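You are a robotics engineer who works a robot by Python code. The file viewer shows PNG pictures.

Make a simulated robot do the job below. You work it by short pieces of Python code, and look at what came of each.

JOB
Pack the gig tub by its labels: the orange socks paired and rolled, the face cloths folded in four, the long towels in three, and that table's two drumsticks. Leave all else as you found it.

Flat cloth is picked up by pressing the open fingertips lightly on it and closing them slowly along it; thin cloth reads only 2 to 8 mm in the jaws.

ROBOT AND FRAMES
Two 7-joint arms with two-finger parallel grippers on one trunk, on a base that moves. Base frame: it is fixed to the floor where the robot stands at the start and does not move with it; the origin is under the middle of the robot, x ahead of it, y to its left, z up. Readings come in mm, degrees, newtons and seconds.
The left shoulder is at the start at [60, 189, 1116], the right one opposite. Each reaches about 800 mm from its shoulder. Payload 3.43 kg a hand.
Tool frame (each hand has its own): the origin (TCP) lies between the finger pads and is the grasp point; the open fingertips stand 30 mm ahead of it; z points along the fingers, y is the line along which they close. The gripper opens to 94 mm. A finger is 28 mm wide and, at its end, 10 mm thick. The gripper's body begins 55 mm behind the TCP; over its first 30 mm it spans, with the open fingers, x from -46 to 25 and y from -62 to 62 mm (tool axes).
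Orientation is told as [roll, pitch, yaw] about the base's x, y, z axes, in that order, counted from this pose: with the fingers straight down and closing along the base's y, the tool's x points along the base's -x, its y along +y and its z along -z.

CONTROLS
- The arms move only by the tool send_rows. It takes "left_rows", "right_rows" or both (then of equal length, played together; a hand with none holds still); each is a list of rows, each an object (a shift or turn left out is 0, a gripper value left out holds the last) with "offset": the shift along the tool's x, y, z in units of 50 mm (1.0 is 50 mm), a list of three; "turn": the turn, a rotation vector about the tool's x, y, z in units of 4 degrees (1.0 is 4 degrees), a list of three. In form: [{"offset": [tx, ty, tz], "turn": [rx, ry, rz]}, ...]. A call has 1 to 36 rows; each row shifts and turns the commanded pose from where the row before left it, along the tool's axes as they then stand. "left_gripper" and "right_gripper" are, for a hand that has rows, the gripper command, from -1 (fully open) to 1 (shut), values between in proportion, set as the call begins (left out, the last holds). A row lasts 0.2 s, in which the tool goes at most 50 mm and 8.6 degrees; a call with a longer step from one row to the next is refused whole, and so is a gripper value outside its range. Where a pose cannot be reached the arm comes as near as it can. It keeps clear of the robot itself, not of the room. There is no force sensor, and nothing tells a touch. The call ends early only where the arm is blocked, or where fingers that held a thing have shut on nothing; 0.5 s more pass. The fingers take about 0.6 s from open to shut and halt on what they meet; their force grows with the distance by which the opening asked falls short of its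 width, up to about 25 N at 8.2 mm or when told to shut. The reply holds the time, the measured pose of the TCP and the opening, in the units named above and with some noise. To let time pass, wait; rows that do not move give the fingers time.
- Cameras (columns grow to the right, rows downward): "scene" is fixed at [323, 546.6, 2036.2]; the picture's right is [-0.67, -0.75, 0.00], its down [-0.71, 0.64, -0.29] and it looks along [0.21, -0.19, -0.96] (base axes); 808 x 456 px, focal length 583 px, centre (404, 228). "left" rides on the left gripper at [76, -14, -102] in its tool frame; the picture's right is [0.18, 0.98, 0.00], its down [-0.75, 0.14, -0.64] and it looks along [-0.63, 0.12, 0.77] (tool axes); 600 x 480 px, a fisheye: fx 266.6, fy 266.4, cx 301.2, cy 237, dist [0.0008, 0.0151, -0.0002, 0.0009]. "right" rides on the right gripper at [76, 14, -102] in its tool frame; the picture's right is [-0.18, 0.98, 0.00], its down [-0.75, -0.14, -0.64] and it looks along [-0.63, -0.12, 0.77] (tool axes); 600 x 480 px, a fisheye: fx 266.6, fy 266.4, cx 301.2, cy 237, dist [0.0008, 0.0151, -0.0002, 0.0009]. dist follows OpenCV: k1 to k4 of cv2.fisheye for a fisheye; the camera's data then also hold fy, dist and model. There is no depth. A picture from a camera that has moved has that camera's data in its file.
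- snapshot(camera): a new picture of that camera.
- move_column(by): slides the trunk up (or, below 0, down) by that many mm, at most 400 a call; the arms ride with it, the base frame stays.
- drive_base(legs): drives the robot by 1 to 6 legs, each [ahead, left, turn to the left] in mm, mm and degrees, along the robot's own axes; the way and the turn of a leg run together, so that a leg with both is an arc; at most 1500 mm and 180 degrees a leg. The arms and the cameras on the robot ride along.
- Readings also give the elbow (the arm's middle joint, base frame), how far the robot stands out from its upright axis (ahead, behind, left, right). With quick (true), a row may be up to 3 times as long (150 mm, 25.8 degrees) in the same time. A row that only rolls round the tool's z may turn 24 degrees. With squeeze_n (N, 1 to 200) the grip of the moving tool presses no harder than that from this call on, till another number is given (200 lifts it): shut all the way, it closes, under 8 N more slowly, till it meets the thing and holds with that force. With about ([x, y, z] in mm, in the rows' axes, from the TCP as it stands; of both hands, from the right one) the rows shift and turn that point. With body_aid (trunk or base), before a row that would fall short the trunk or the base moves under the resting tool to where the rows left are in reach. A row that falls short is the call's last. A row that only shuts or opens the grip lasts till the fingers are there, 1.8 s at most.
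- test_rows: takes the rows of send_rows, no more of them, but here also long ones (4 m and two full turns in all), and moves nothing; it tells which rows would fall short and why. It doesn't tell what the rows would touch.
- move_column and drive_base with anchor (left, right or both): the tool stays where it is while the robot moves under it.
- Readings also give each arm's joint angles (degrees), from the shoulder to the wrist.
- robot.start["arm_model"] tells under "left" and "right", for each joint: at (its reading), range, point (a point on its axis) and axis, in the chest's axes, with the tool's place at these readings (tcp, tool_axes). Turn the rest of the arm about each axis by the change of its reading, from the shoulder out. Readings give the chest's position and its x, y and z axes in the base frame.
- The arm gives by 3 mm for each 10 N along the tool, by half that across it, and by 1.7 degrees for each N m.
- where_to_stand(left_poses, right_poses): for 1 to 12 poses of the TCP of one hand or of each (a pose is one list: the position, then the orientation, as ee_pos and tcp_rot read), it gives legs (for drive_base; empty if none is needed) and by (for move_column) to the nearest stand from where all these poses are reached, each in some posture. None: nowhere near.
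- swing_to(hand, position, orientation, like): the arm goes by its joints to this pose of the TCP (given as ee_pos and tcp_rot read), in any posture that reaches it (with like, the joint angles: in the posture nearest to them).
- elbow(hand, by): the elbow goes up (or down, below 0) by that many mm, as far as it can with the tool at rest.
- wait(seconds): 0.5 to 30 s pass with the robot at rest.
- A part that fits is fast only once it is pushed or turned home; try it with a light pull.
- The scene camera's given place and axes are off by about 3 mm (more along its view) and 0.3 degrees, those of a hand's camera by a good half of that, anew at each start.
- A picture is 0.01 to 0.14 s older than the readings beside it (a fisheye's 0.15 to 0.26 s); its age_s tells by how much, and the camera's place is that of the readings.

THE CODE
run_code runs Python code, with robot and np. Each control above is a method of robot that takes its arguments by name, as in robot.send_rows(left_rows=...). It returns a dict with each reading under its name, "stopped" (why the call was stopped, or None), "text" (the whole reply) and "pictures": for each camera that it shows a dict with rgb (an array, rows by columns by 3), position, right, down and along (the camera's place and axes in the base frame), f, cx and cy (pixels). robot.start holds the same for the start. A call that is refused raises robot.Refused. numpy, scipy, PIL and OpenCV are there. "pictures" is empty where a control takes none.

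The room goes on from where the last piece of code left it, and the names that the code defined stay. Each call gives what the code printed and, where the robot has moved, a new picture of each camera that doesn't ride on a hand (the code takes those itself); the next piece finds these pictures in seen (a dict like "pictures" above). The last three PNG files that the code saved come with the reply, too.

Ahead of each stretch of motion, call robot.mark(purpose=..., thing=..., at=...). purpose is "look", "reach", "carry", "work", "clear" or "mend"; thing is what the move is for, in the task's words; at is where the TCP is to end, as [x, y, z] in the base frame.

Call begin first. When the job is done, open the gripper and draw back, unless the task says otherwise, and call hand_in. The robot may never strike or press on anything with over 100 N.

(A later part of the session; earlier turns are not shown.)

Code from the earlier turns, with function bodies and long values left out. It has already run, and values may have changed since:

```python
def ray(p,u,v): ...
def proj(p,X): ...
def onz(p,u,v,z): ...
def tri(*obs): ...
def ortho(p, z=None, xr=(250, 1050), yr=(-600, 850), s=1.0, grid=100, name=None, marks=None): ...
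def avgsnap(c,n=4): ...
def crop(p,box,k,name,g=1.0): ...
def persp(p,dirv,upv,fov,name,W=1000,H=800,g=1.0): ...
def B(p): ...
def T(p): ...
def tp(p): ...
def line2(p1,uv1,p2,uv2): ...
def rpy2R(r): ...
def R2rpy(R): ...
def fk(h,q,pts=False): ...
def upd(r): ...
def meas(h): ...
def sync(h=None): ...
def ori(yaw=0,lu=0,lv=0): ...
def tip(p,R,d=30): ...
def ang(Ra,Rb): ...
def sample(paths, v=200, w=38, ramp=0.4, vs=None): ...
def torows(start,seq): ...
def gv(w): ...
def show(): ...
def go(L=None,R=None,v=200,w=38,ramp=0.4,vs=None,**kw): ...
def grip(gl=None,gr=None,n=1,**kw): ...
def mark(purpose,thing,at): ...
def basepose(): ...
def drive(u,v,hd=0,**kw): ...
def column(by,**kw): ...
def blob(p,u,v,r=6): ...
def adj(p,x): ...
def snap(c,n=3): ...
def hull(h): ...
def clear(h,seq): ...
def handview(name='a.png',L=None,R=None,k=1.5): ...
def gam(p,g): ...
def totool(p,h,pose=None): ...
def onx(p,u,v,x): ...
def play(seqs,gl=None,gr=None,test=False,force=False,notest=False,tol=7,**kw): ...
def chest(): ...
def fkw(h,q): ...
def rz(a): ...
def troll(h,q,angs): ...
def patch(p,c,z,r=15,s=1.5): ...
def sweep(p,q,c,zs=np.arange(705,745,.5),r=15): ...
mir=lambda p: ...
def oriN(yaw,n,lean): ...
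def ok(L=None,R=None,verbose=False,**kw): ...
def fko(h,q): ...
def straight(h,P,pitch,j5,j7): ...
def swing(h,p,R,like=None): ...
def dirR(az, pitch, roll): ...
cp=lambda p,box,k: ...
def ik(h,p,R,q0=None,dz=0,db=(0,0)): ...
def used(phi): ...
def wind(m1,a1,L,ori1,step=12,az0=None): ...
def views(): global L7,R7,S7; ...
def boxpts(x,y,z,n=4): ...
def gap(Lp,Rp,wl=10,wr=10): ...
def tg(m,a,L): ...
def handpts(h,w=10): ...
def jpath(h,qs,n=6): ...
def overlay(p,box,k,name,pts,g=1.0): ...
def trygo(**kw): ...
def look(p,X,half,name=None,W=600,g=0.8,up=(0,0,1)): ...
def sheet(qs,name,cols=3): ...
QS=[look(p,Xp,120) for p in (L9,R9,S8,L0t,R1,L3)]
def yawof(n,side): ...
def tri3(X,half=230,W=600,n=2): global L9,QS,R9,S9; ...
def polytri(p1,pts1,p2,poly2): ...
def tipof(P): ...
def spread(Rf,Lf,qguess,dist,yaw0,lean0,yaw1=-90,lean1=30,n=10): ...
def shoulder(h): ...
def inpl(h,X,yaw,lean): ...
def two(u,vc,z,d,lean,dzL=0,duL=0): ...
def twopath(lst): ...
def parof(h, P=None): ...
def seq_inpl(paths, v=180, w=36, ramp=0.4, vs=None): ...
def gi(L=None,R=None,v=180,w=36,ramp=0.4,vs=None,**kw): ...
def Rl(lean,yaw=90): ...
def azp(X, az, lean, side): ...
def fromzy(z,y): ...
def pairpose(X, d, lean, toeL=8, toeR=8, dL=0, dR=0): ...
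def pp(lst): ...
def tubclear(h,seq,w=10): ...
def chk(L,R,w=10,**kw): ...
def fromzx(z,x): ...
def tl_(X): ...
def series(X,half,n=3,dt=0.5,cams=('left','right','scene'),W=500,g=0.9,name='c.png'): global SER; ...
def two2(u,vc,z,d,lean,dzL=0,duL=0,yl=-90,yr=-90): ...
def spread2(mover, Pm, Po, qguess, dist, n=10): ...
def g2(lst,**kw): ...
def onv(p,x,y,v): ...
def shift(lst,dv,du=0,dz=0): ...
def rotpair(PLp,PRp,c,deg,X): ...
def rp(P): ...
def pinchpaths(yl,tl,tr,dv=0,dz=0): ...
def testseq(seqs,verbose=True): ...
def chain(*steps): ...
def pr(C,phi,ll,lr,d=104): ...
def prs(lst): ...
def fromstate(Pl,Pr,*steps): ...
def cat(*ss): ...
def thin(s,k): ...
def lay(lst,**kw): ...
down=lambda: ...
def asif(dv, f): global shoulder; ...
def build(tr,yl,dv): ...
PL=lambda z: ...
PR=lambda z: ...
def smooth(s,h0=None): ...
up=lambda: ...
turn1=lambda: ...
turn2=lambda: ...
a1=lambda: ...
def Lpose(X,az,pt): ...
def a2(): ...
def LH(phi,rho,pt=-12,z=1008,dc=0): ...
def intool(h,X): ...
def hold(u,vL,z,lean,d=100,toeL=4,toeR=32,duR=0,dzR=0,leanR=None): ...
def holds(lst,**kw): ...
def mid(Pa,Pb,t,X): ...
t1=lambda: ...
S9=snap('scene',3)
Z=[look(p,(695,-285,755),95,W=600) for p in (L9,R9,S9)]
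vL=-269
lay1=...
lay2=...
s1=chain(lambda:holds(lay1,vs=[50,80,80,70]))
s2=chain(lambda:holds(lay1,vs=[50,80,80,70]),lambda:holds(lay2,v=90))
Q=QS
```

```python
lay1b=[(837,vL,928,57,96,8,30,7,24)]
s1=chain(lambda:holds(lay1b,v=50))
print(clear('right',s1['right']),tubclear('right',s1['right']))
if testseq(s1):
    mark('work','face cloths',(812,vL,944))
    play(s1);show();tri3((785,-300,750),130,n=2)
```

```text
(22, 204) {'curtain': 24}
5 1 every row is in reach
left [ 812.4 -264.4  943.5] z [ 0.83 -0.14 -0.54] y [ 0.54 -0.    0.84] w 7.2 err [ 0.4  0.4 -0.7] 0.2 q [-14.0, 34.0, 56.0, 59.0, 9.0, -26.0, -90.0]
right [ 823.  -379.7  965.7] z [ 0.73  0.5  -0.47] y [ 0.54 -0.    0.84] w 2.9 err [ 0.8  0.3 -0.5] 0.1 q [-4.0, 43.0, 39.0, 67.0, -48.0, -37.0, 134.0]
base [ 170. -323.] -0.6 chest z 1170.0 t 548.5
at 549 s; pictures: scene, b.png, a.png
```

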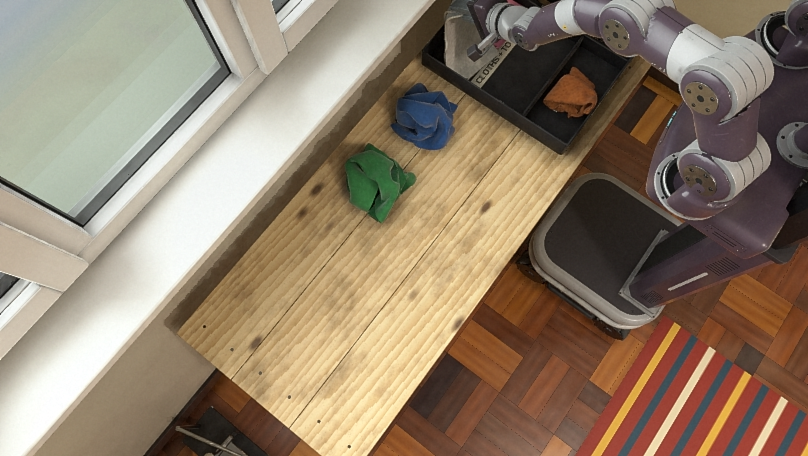

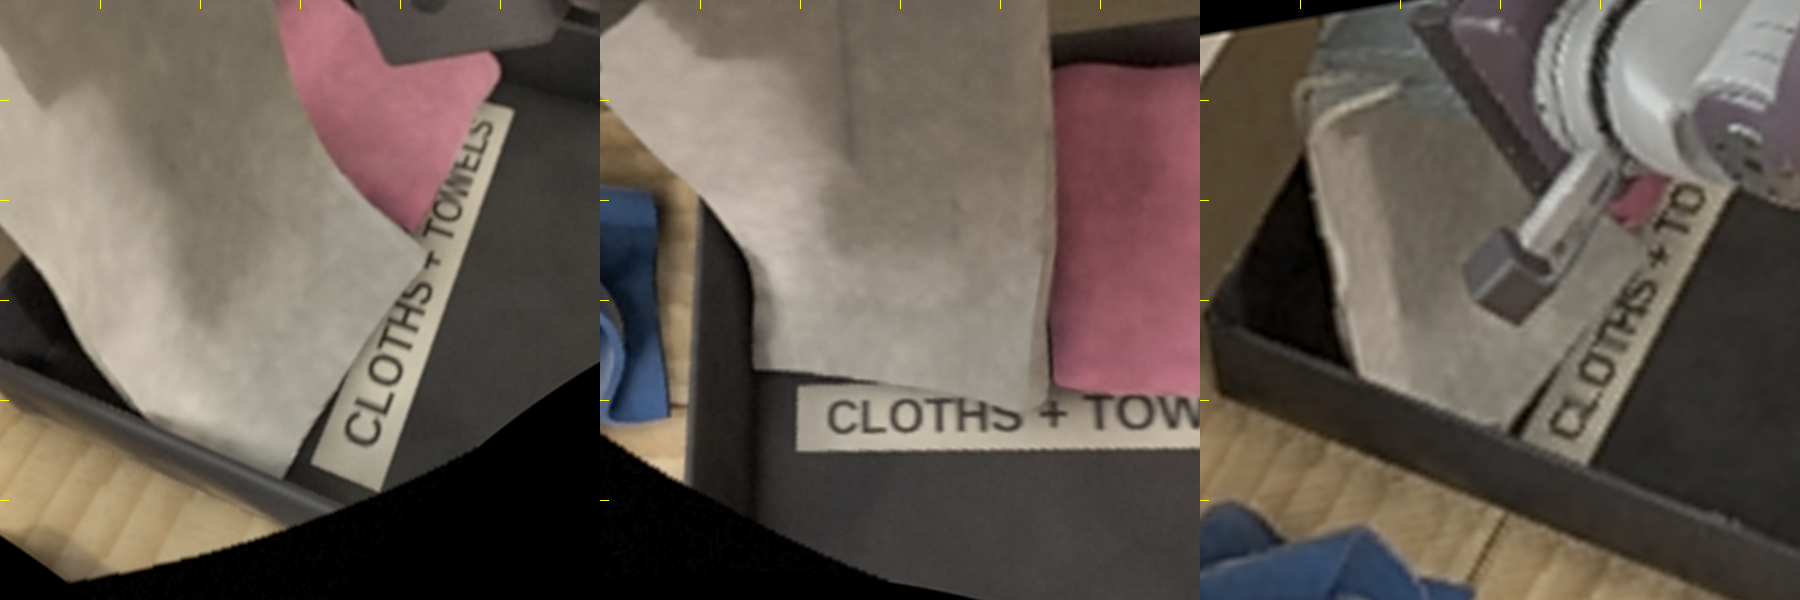

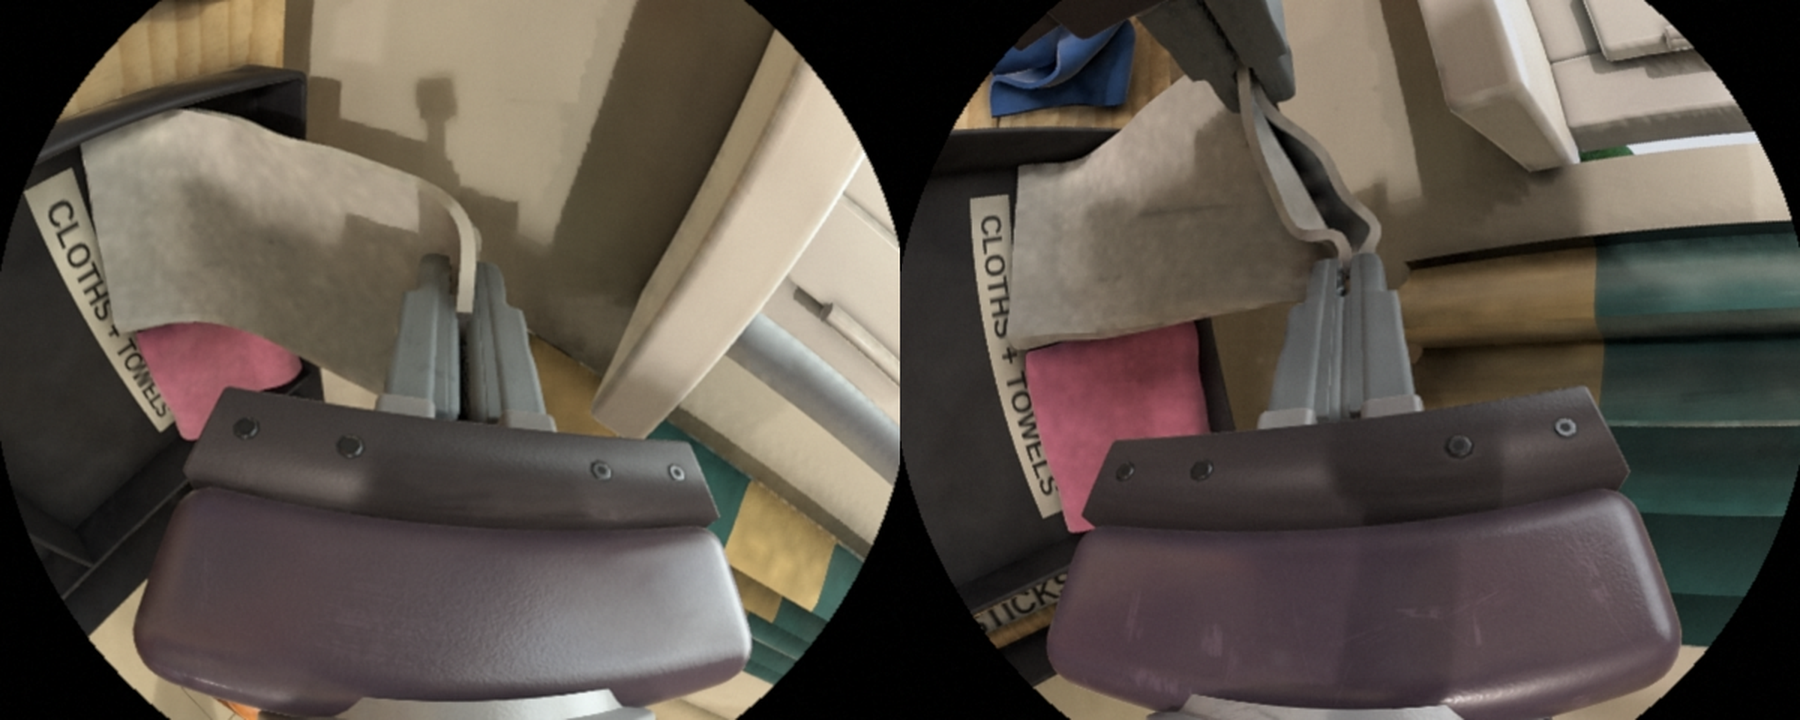

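```python
print(onz(QS[1],153,368,727).round(),onz(QS[1],440,408,730).round())
lay2=[(841,-269,888,54,96,7,30,0,24),(842,-268,846,49,96,5,30,-6,21),(829,-266,810,43,96,2,30,-12,16),(801,-261,776,37,95,-2,30,-17,10),(782,-256,754,33,94,-5,30,-20,4),(776,-254,747,33,94,-5,30,-21,2)]
s2=chain(lambda:holds(lay2,vs=[90,90,90,80,60,30]))
print(tubclear('left',s2['left'],16),tubclear('right',s2['right'],14),clear('left',s2['left']),clear('right',s2['right']),min(gap(a,b,16,16) for a,b in zip(s2['left'],s2['right'])))
tc=tubclear('left',s2['left'],16).get('left',30)
if testseq(s2) and tc>=7:
    mark('work','face cloths',(760,-254,772))
    play(s2);show();tri3((800,-300,735),120,n=2)
```

```text
[ 760. -222.  727.] [ 739. -357.  730.]
{'left': 14, 'floor': 12} {'floor': 10, 'curtain': 23} (42, 59) (17, 36) 29
17 1 every row is in reach
left [ 760.7 -256.7  771.5] z [ 0.54  0.08 -0.84] y [ 0.84 -0.    0.54] w 7.2 err [ 1.  -0.1 -0.6] 0.2 q [-18.0, 70.0, 23.0, 66.0, 60.0, -17.0, -132.0]
right [ 741.7 -363.2  770.3] z [ 0.47  0.5  -0.73] y [ 0.84 -0.    0.55] w 2.9 err [ 0.8 -0.2 -0.5] 0.1 q [-7.0, 68.0, 32.0, 62.0, -58.0, -32.0, 150.0]
base [ 170. -323.] -0.6 chest z 1170.0 t 552.8
at 553 s; pictures: scene, b.png, a.png
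```

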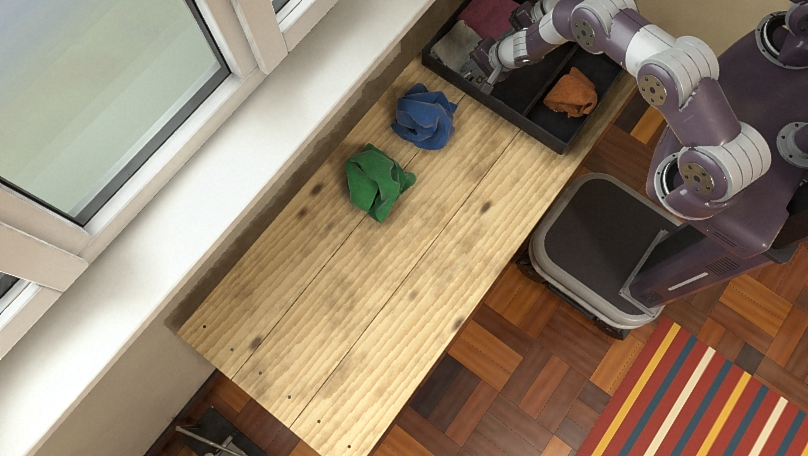

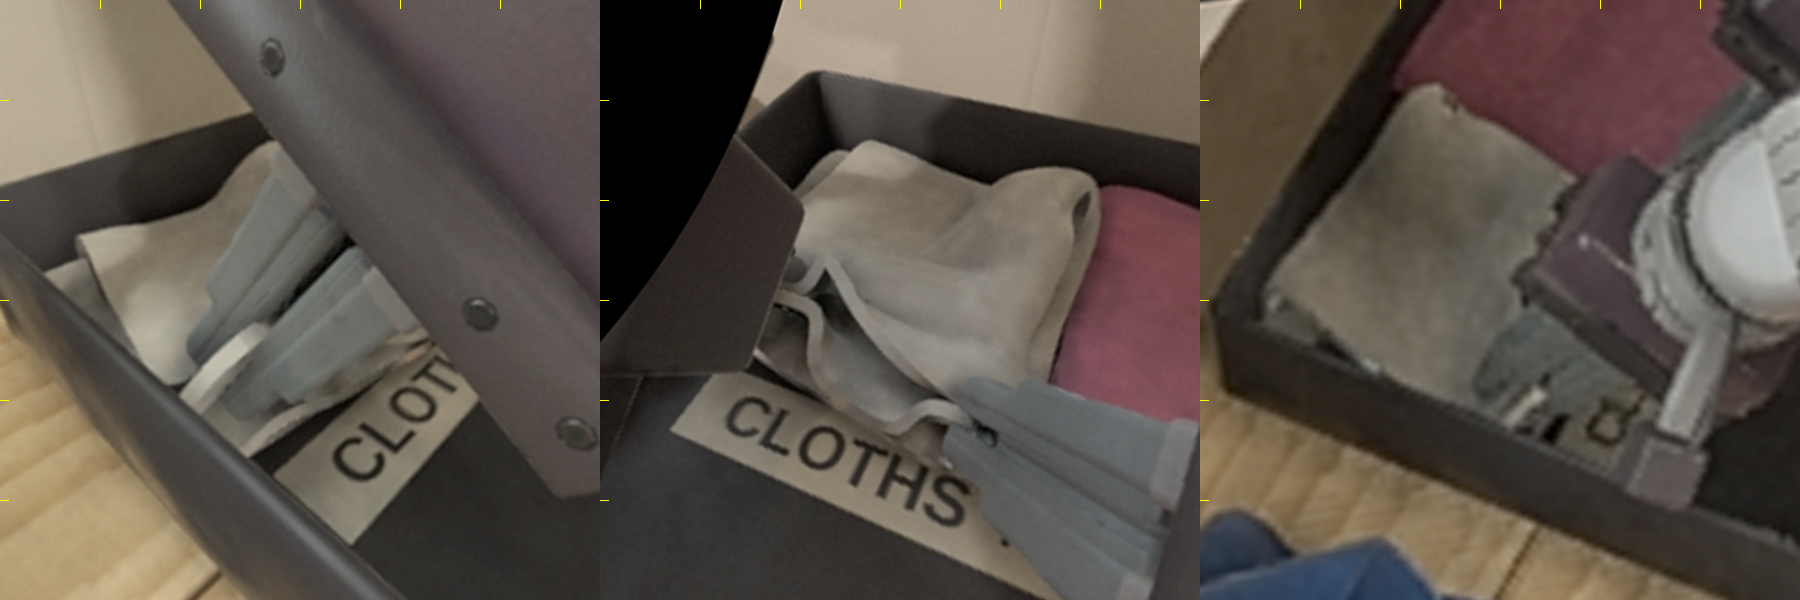

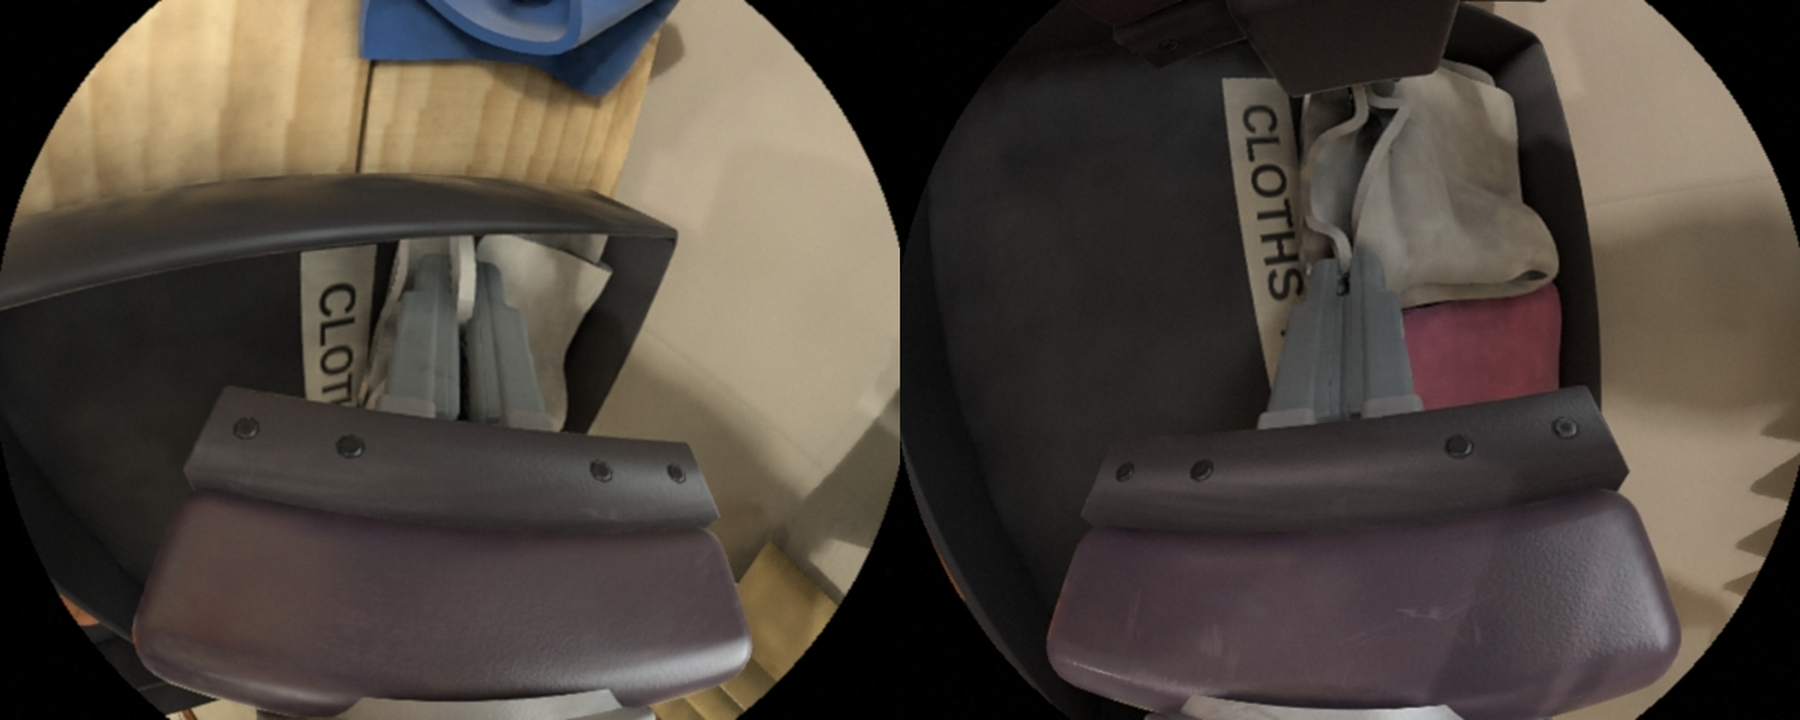

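```python
ret=[(756,-255,752,33,99,-5,30,-16,5),(728,-260,772,33,108,-2,26,-10,6),(705,-262,815,33,120,3,20,-4,3)]
s=chain(lambda:holds(ret,vs=[60,90,120]))
print(tubclear('left',s['left'],18),tubclear('right',s['right'],18),min(gap(a,b,18,18) for a,b in zip(s['left'],s['right'])))
if testseq(s):
    mark('clear','face cloths',(690,-262,840))
    grip(gl=17,gr=15)
    play(s);show();tri3((810,-300,735),120,n=3)
    ortho(S9,735,(700,920),(-540,-190),s=4,grid=50,name='c.png')
```

```text
{'left': 14, 'floor': 12} {'floor': 9} 30
8 1 every row is in reach
left [ 688.9 -260.4  838.8] z [ 0.54 -0.05 -0.84] y [ 0.84 -0.    0.54] w 17.2 err [ 0.2  0.  -1.3] 0.2 q [-18.0, 36.0, 55.0, 72.0, 25.0, -18.0, -98.0]
right [ 686.2 -392.5  841.1] z [ 0.51  0.34 -0.79] y [0.84 0.   0.55] w 15.0 err [ 0.6 -0.3 -0.5] 0.2 q [-8.0, 38.0, 54.0, 75.0, -37.0, -27.0, 131.0]
base [ 170. -323.] -0.6 chest z 1173.3 t 555.4
at 555 s; pictures: scene, b.png, a.png, c.png
```

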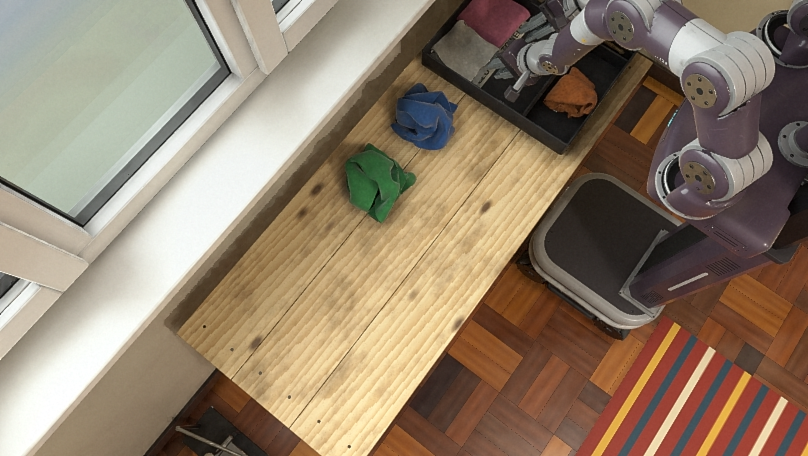

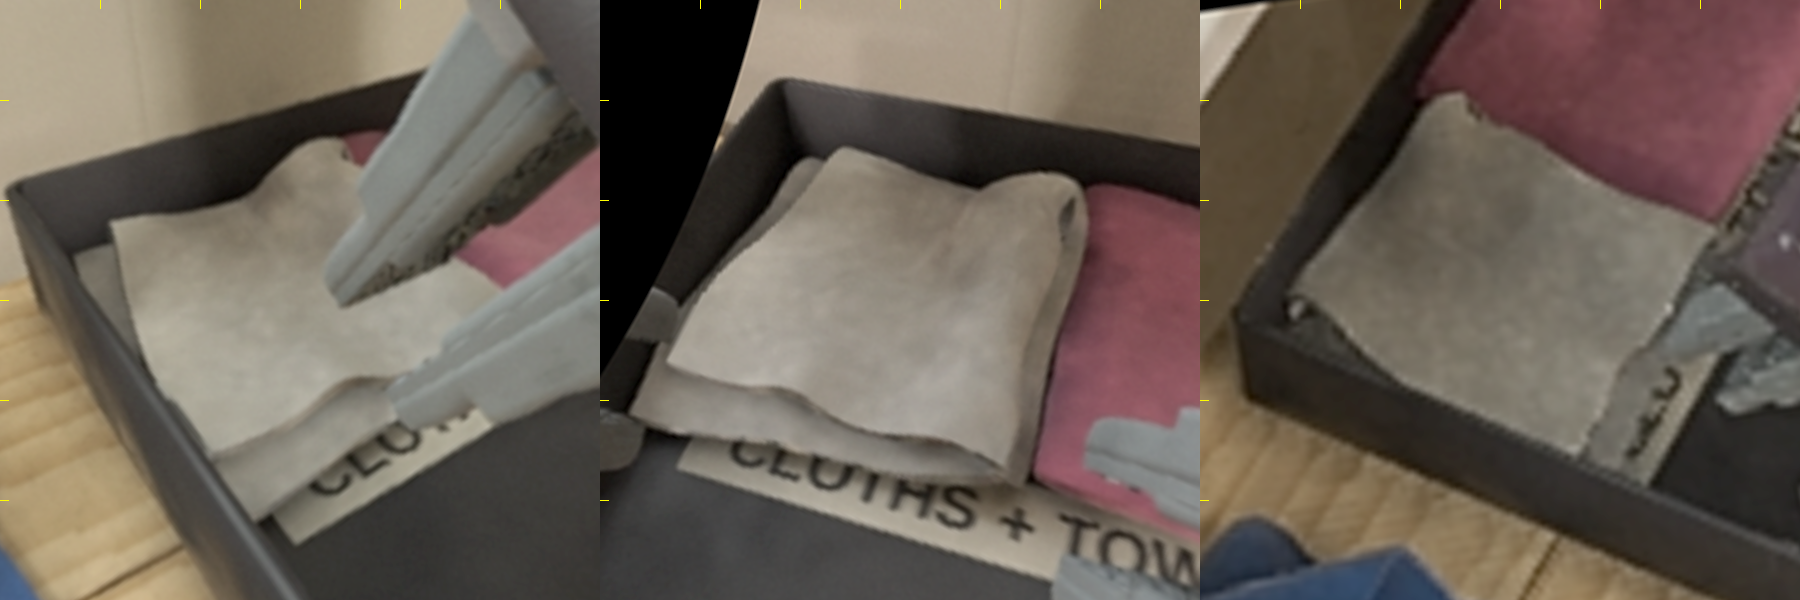

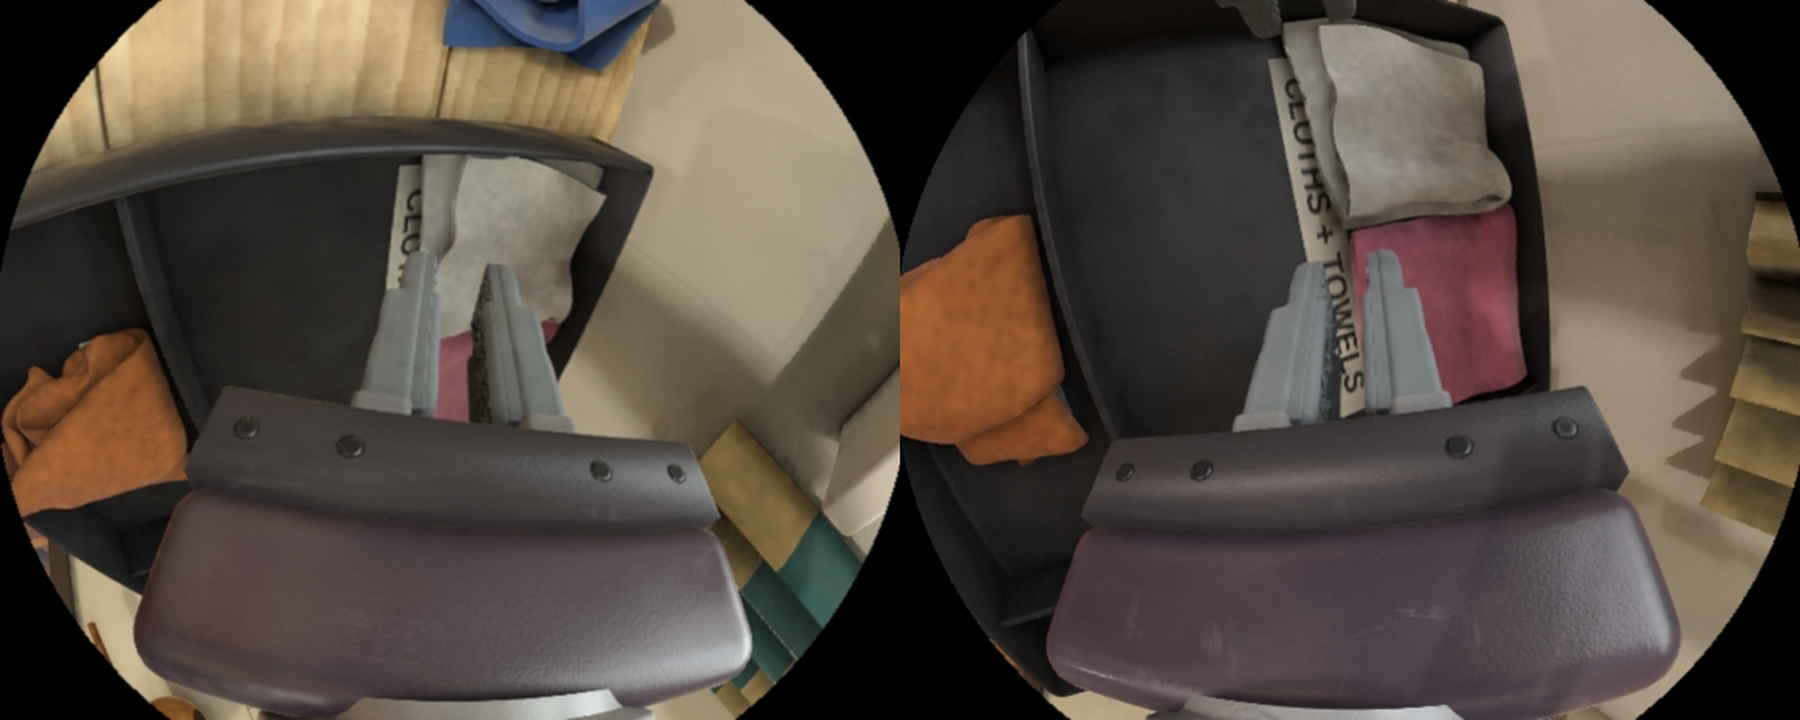

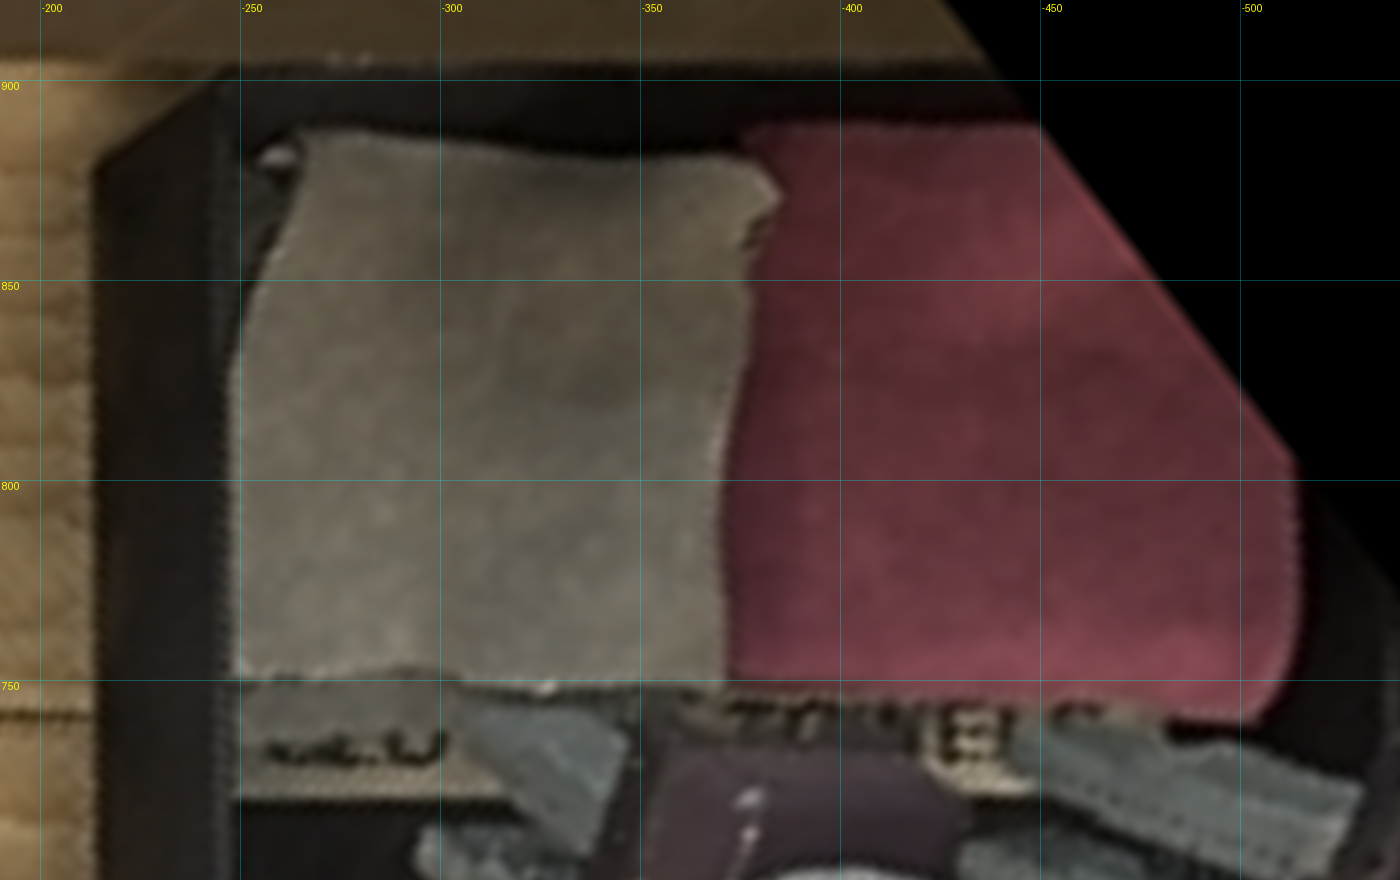

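```python
S9=snap('scene',8);L9=snap('left',4)
ortho(S9,722,(680,920),(-230,230),s=3.6,grid=50,name='c.png')
Z=[look(L9,(780,-150,735),110,W=800),look(S9,(790,-110,745),120,W=800,g=0.7)];sheet(Z,'b.png',2)
```

```text
at 555 s; pictures: c.png, b.png
```

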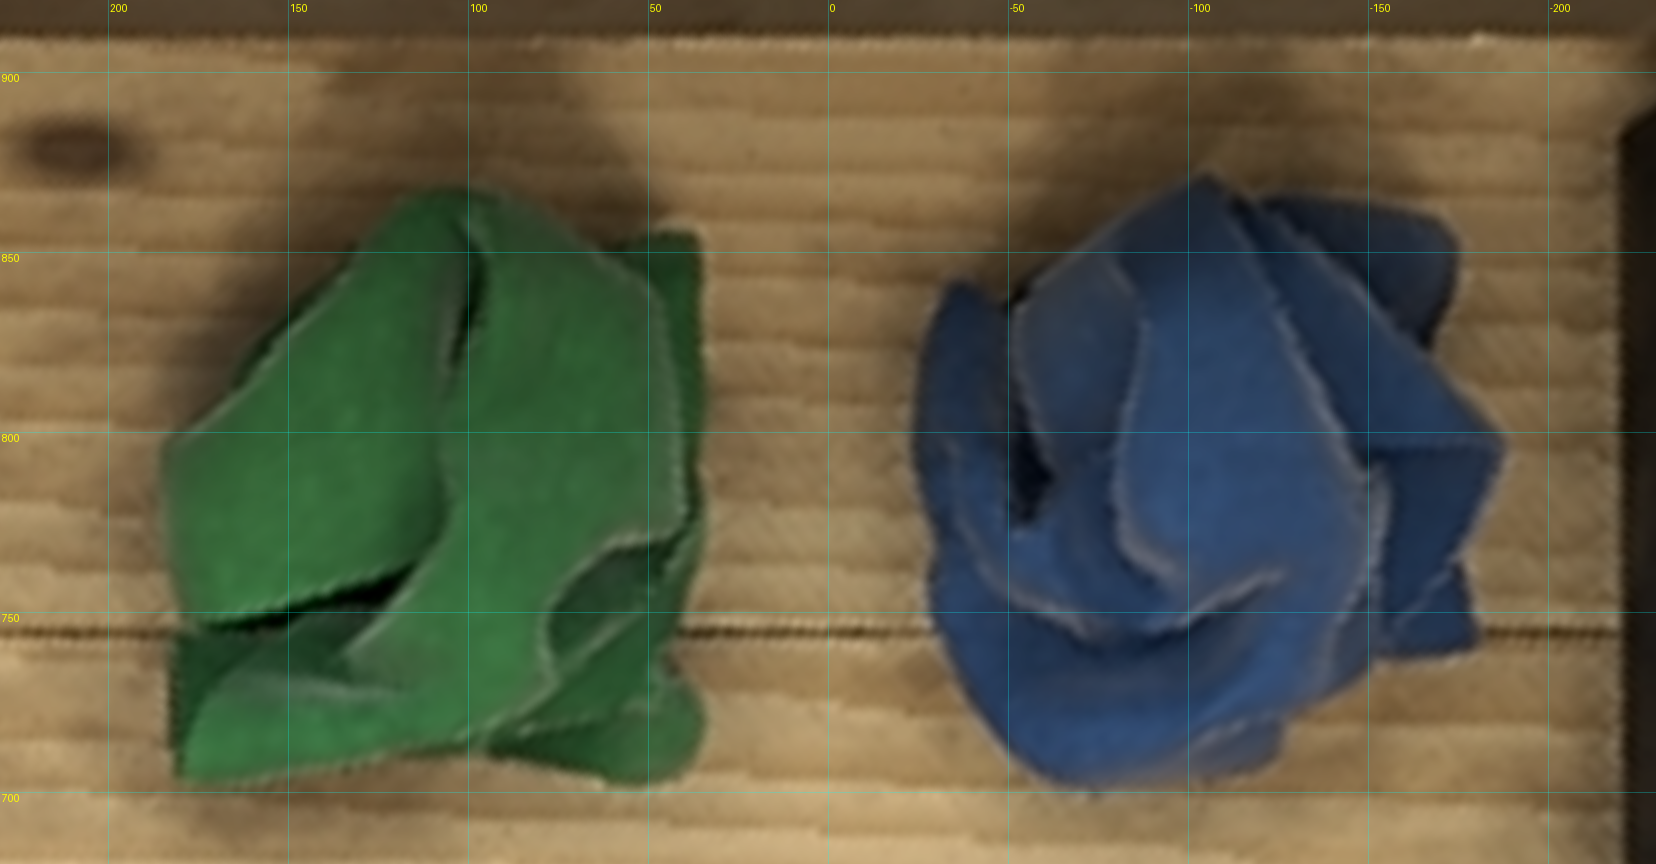

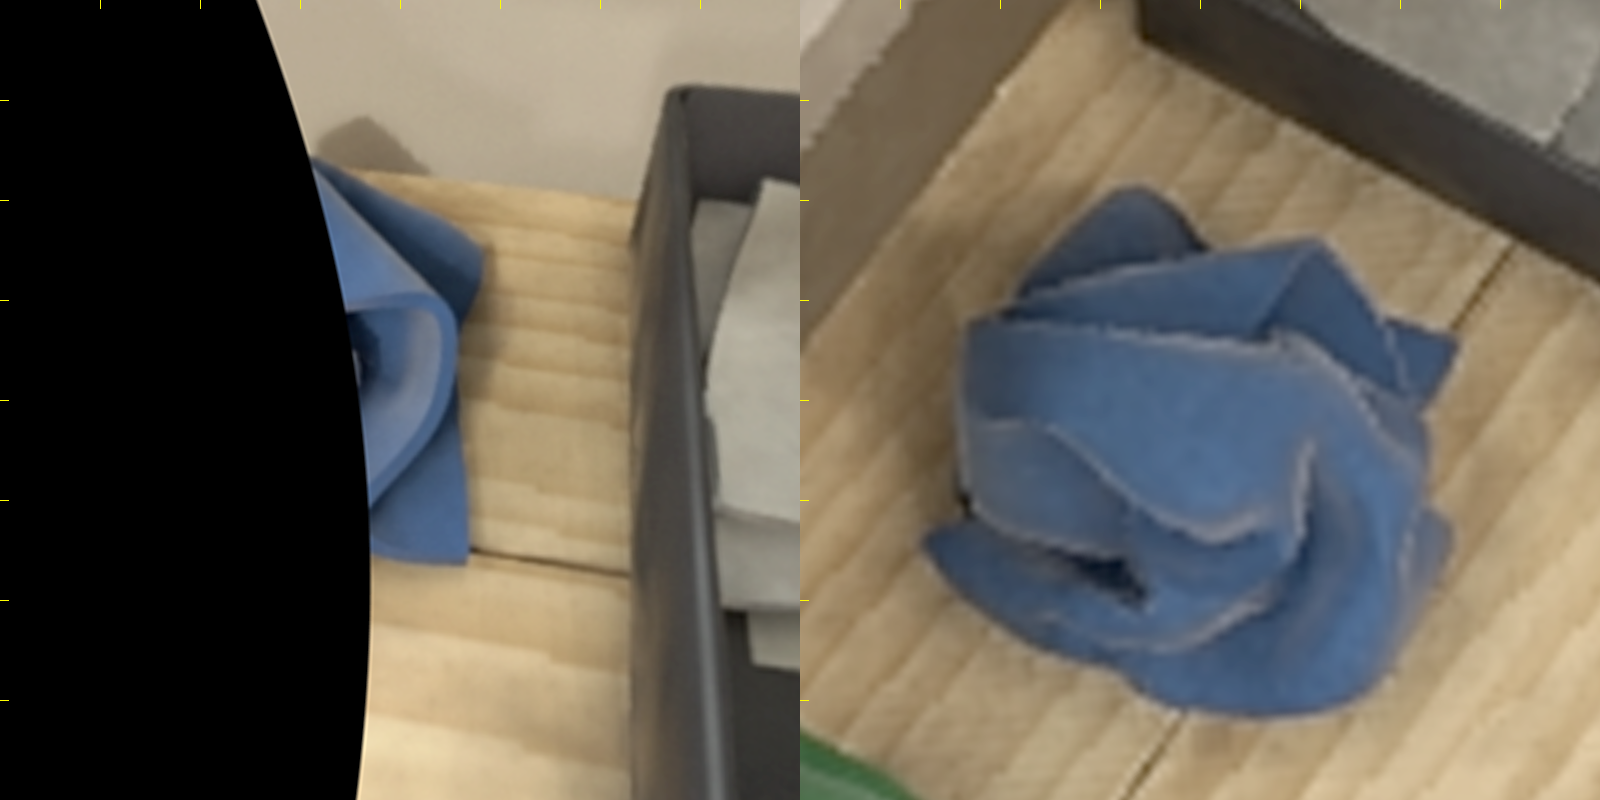

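```python
Lw=[(705,-215,850,-80,32),(745,-110,850,-50,30)]
s=seq_inpl({'left':Lw},v=170,w=36)
print(tubclear('left',s['left'],50))
if testseq(s):
    mark('reach','long towels',(730,-110,876))
    play(s,gl=50);show();tri3((790,-105,760),110,n=3)
```

```text
{}
8 1 every row is in reach
left [ 730.1 -110.5  875.3] z [ 0.5   0.02 -0.87] y [0.66 0.64 0.4 ] w 50.1 err [ 0.1  0.3 -0.7] 0.2 q [3.0, 31.0, 57.0, 65.0, 1.0, -3.0, -53.0]
right [ 686.  -391.8  841.5] z [ 0.51  0.34 -0.79] y [0.84 0.   0.55] w 15.0 err [ 0.4  0.5 -0.1] 0.2 q [-8.0, 38.0, 54.0, 75.0, -37.0, -27.0, 131.0]
base [ 170. -323.] -0.6 chest z 1173.5 t 557.4
at 557 s; pictures: scene, b.png, a.png
```

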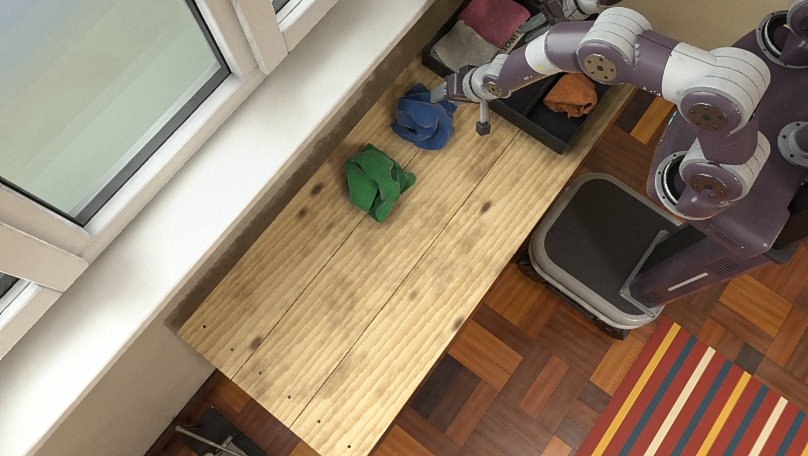

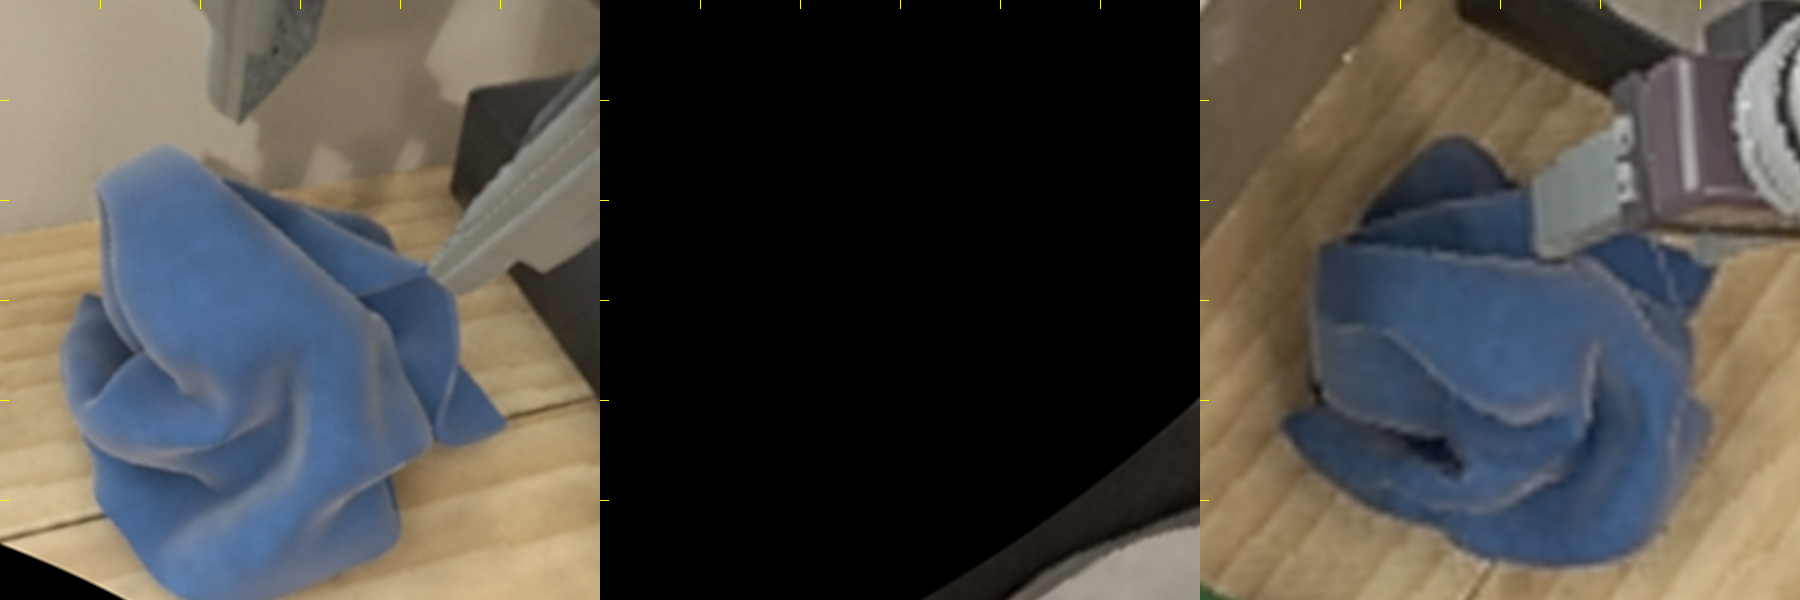

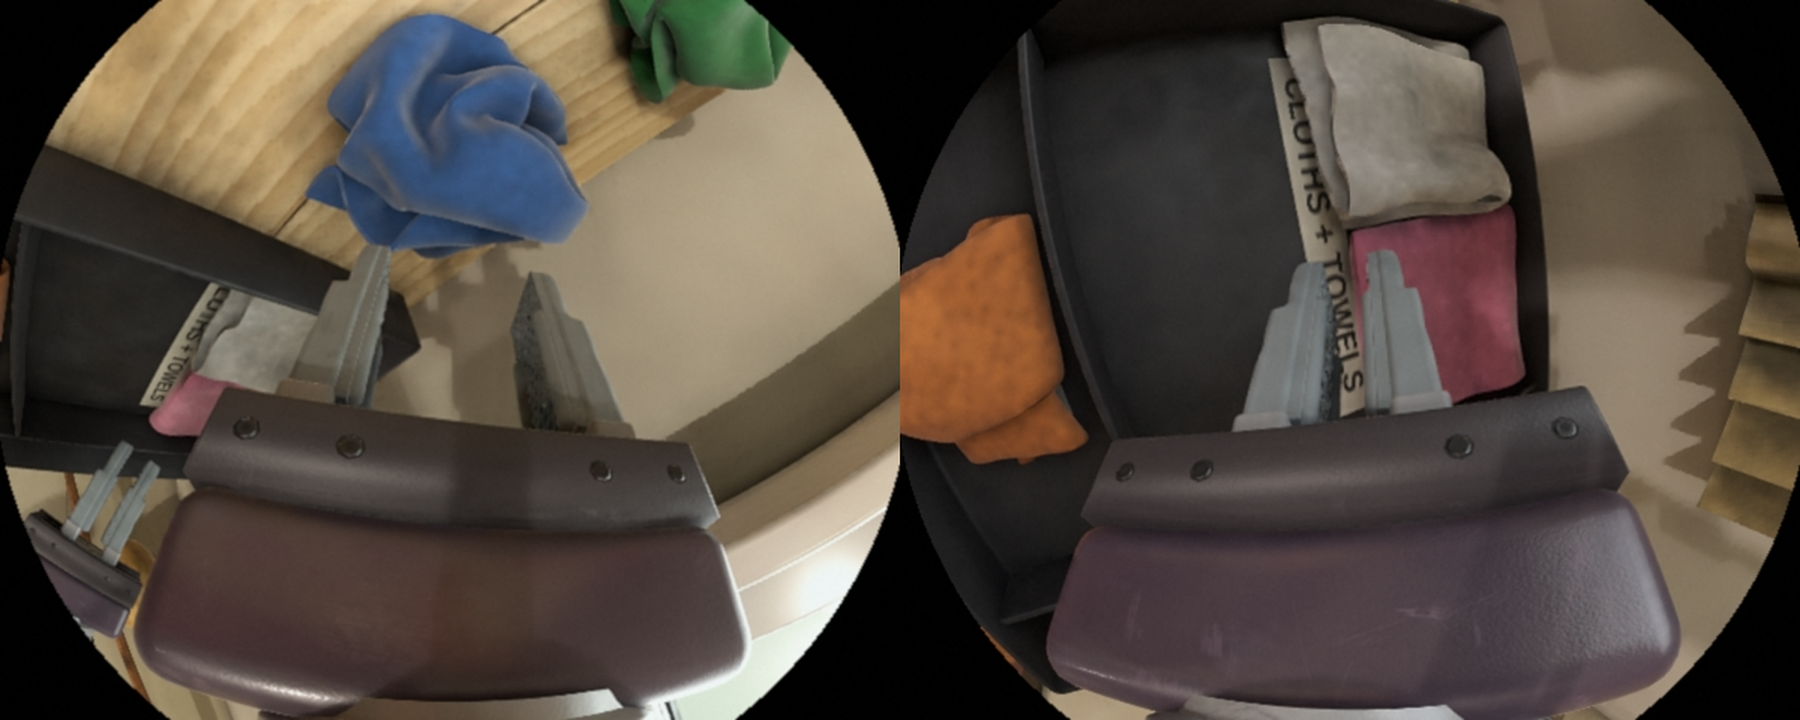

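```python
Q=QS
print(tri((Q[0],175,148),(Q[2],122,243)),tri((Q[0],100,187),(Q[2],125,325)),tri((Q[0],380,315),(Q[2],385,262)),tri((Q[0],505,425),(Q[2],512,268)))
print('left ridge');polytri(Q[0],[(103,220),(112,280),(135,335),(175,380),(215,400)],Q[2],[(125,325),(185,330),(225,365),(270,405),(320,418),(355,400)])
print('right ridge');polytri(Q[0],[(215,178),(270,222),(330,272),(370,308)],Q[2],[(122,243),(200,250),(300,258),(385,262)])
print('mid ridge');polytri(Q[0],[(295,380),(298,430),(280,480),(230,510)],Q[2],[(395,345),(385,400),(380,440),(355,475),(300,505),(250,512)]);
```

```text
(array([845.2, -72.1, 796.3]), [1.5, 1.5]) (array([824.7, -44.1, 798.6]), [1.5, 1.5]) (array([ 769.4, -129.4,  768.6]), [1.6, 1.6]) (array([ 738.7, -171.1,  729.8]), [2.0, 2.0])
left ridge
(103, 220) (array([785.4, -45.3, 813.9]), [0.1, 0.1]) [219. 360.]
(112, 280) (array([769.4, -45.1, 805. ]), [0.0, 0.0]) [257. 394.]
(135, 335) (array([750.3, -49.3, 801.6]), [0.0, 0.0]) [310. 415.]
(175, 380) (array([751.2, -58.1, 780.1]), [1.8, 1.8]) [320. 418.]
(215, 400) (array([757.9, -68.6, 756.3]), [1.3, 1.3]) [320. 418.]
right ridge
(215, 178) (array([846. , -84.5, 778.6]), [0.0, 0.0]) [140. 245.]
(270, 222) (array([ 819.5, -100.8,  774. ]), [0.0, 0.0]) [226. 252.]
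(330, 272) (array([ 797.7, -118.5,  763.8]), [0.0, 0.0]) [302. 258.]
(370, 308) (array([ 789.4, -132.7,  748.8]), [0.0, 0.0]) [341. 260.]
mid ridge
(295, 380) (array([742.6, -91.3, 777.7]), [0.1, 0.1]) [391. 368.]
(298, 430) (array([745.4, -92.8, 745.7]), [0.0, 0.0]) [385. 401.]
(280, 480) (array([746.8, -86.2, 712. ]), [0.0, 0.0]) [370. 453.]
(230, 510) (array([763.6, -68.6, 672.2]), [4.0, 4.0]) [303. 503.]
at 557 s; pictures: none, as the robot has not moved
```

```python
Lw=[(803,-72,822,-55,33),(829,-64,773,-56,33)]
s=seq_inpl({'left':Lw},vs=[130,70])
print(clear('left',s['left']))
if testseq(s):
    mark('reach','long towels',(813,-66,798))
    play(s,gl=56)
    tri3((820,-65,780),80,n=1)
    grip(gl=0,n=1,squeeze_n=25);show()
    a=look(snap('left',1),(820,-65,780),80,W=600);sheet([QS[0],a,QS[2]],'b.png')
```

```text
(56, 86)
9 1 every row is in reach
left [812.7 -65.5 797.5] z [ 0.54  0.06 -0.84] y [0.69 0.54 0.48] w 9.0 err [-0.1  0.3 -0.7] 0.0 q [7.0, 60.0, 49.0, 34.0, 0.0, 5.0, -63.0]
right [ 686.1 -391.8  841.5] z [ 0.51  0.34 -0.79] y [0.84 0.   0.55] w 15.0 err [ 0.5  0.5 -0.1] 0.2 q [-8.0, 37.0, 52.0, 77.0, -37.0, -27.0, 130.0]
base [ 170. -323.] -0.6 chest z 1166.1 t 561.4
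at 561 s; pictures: scene, a.png, b.png
```

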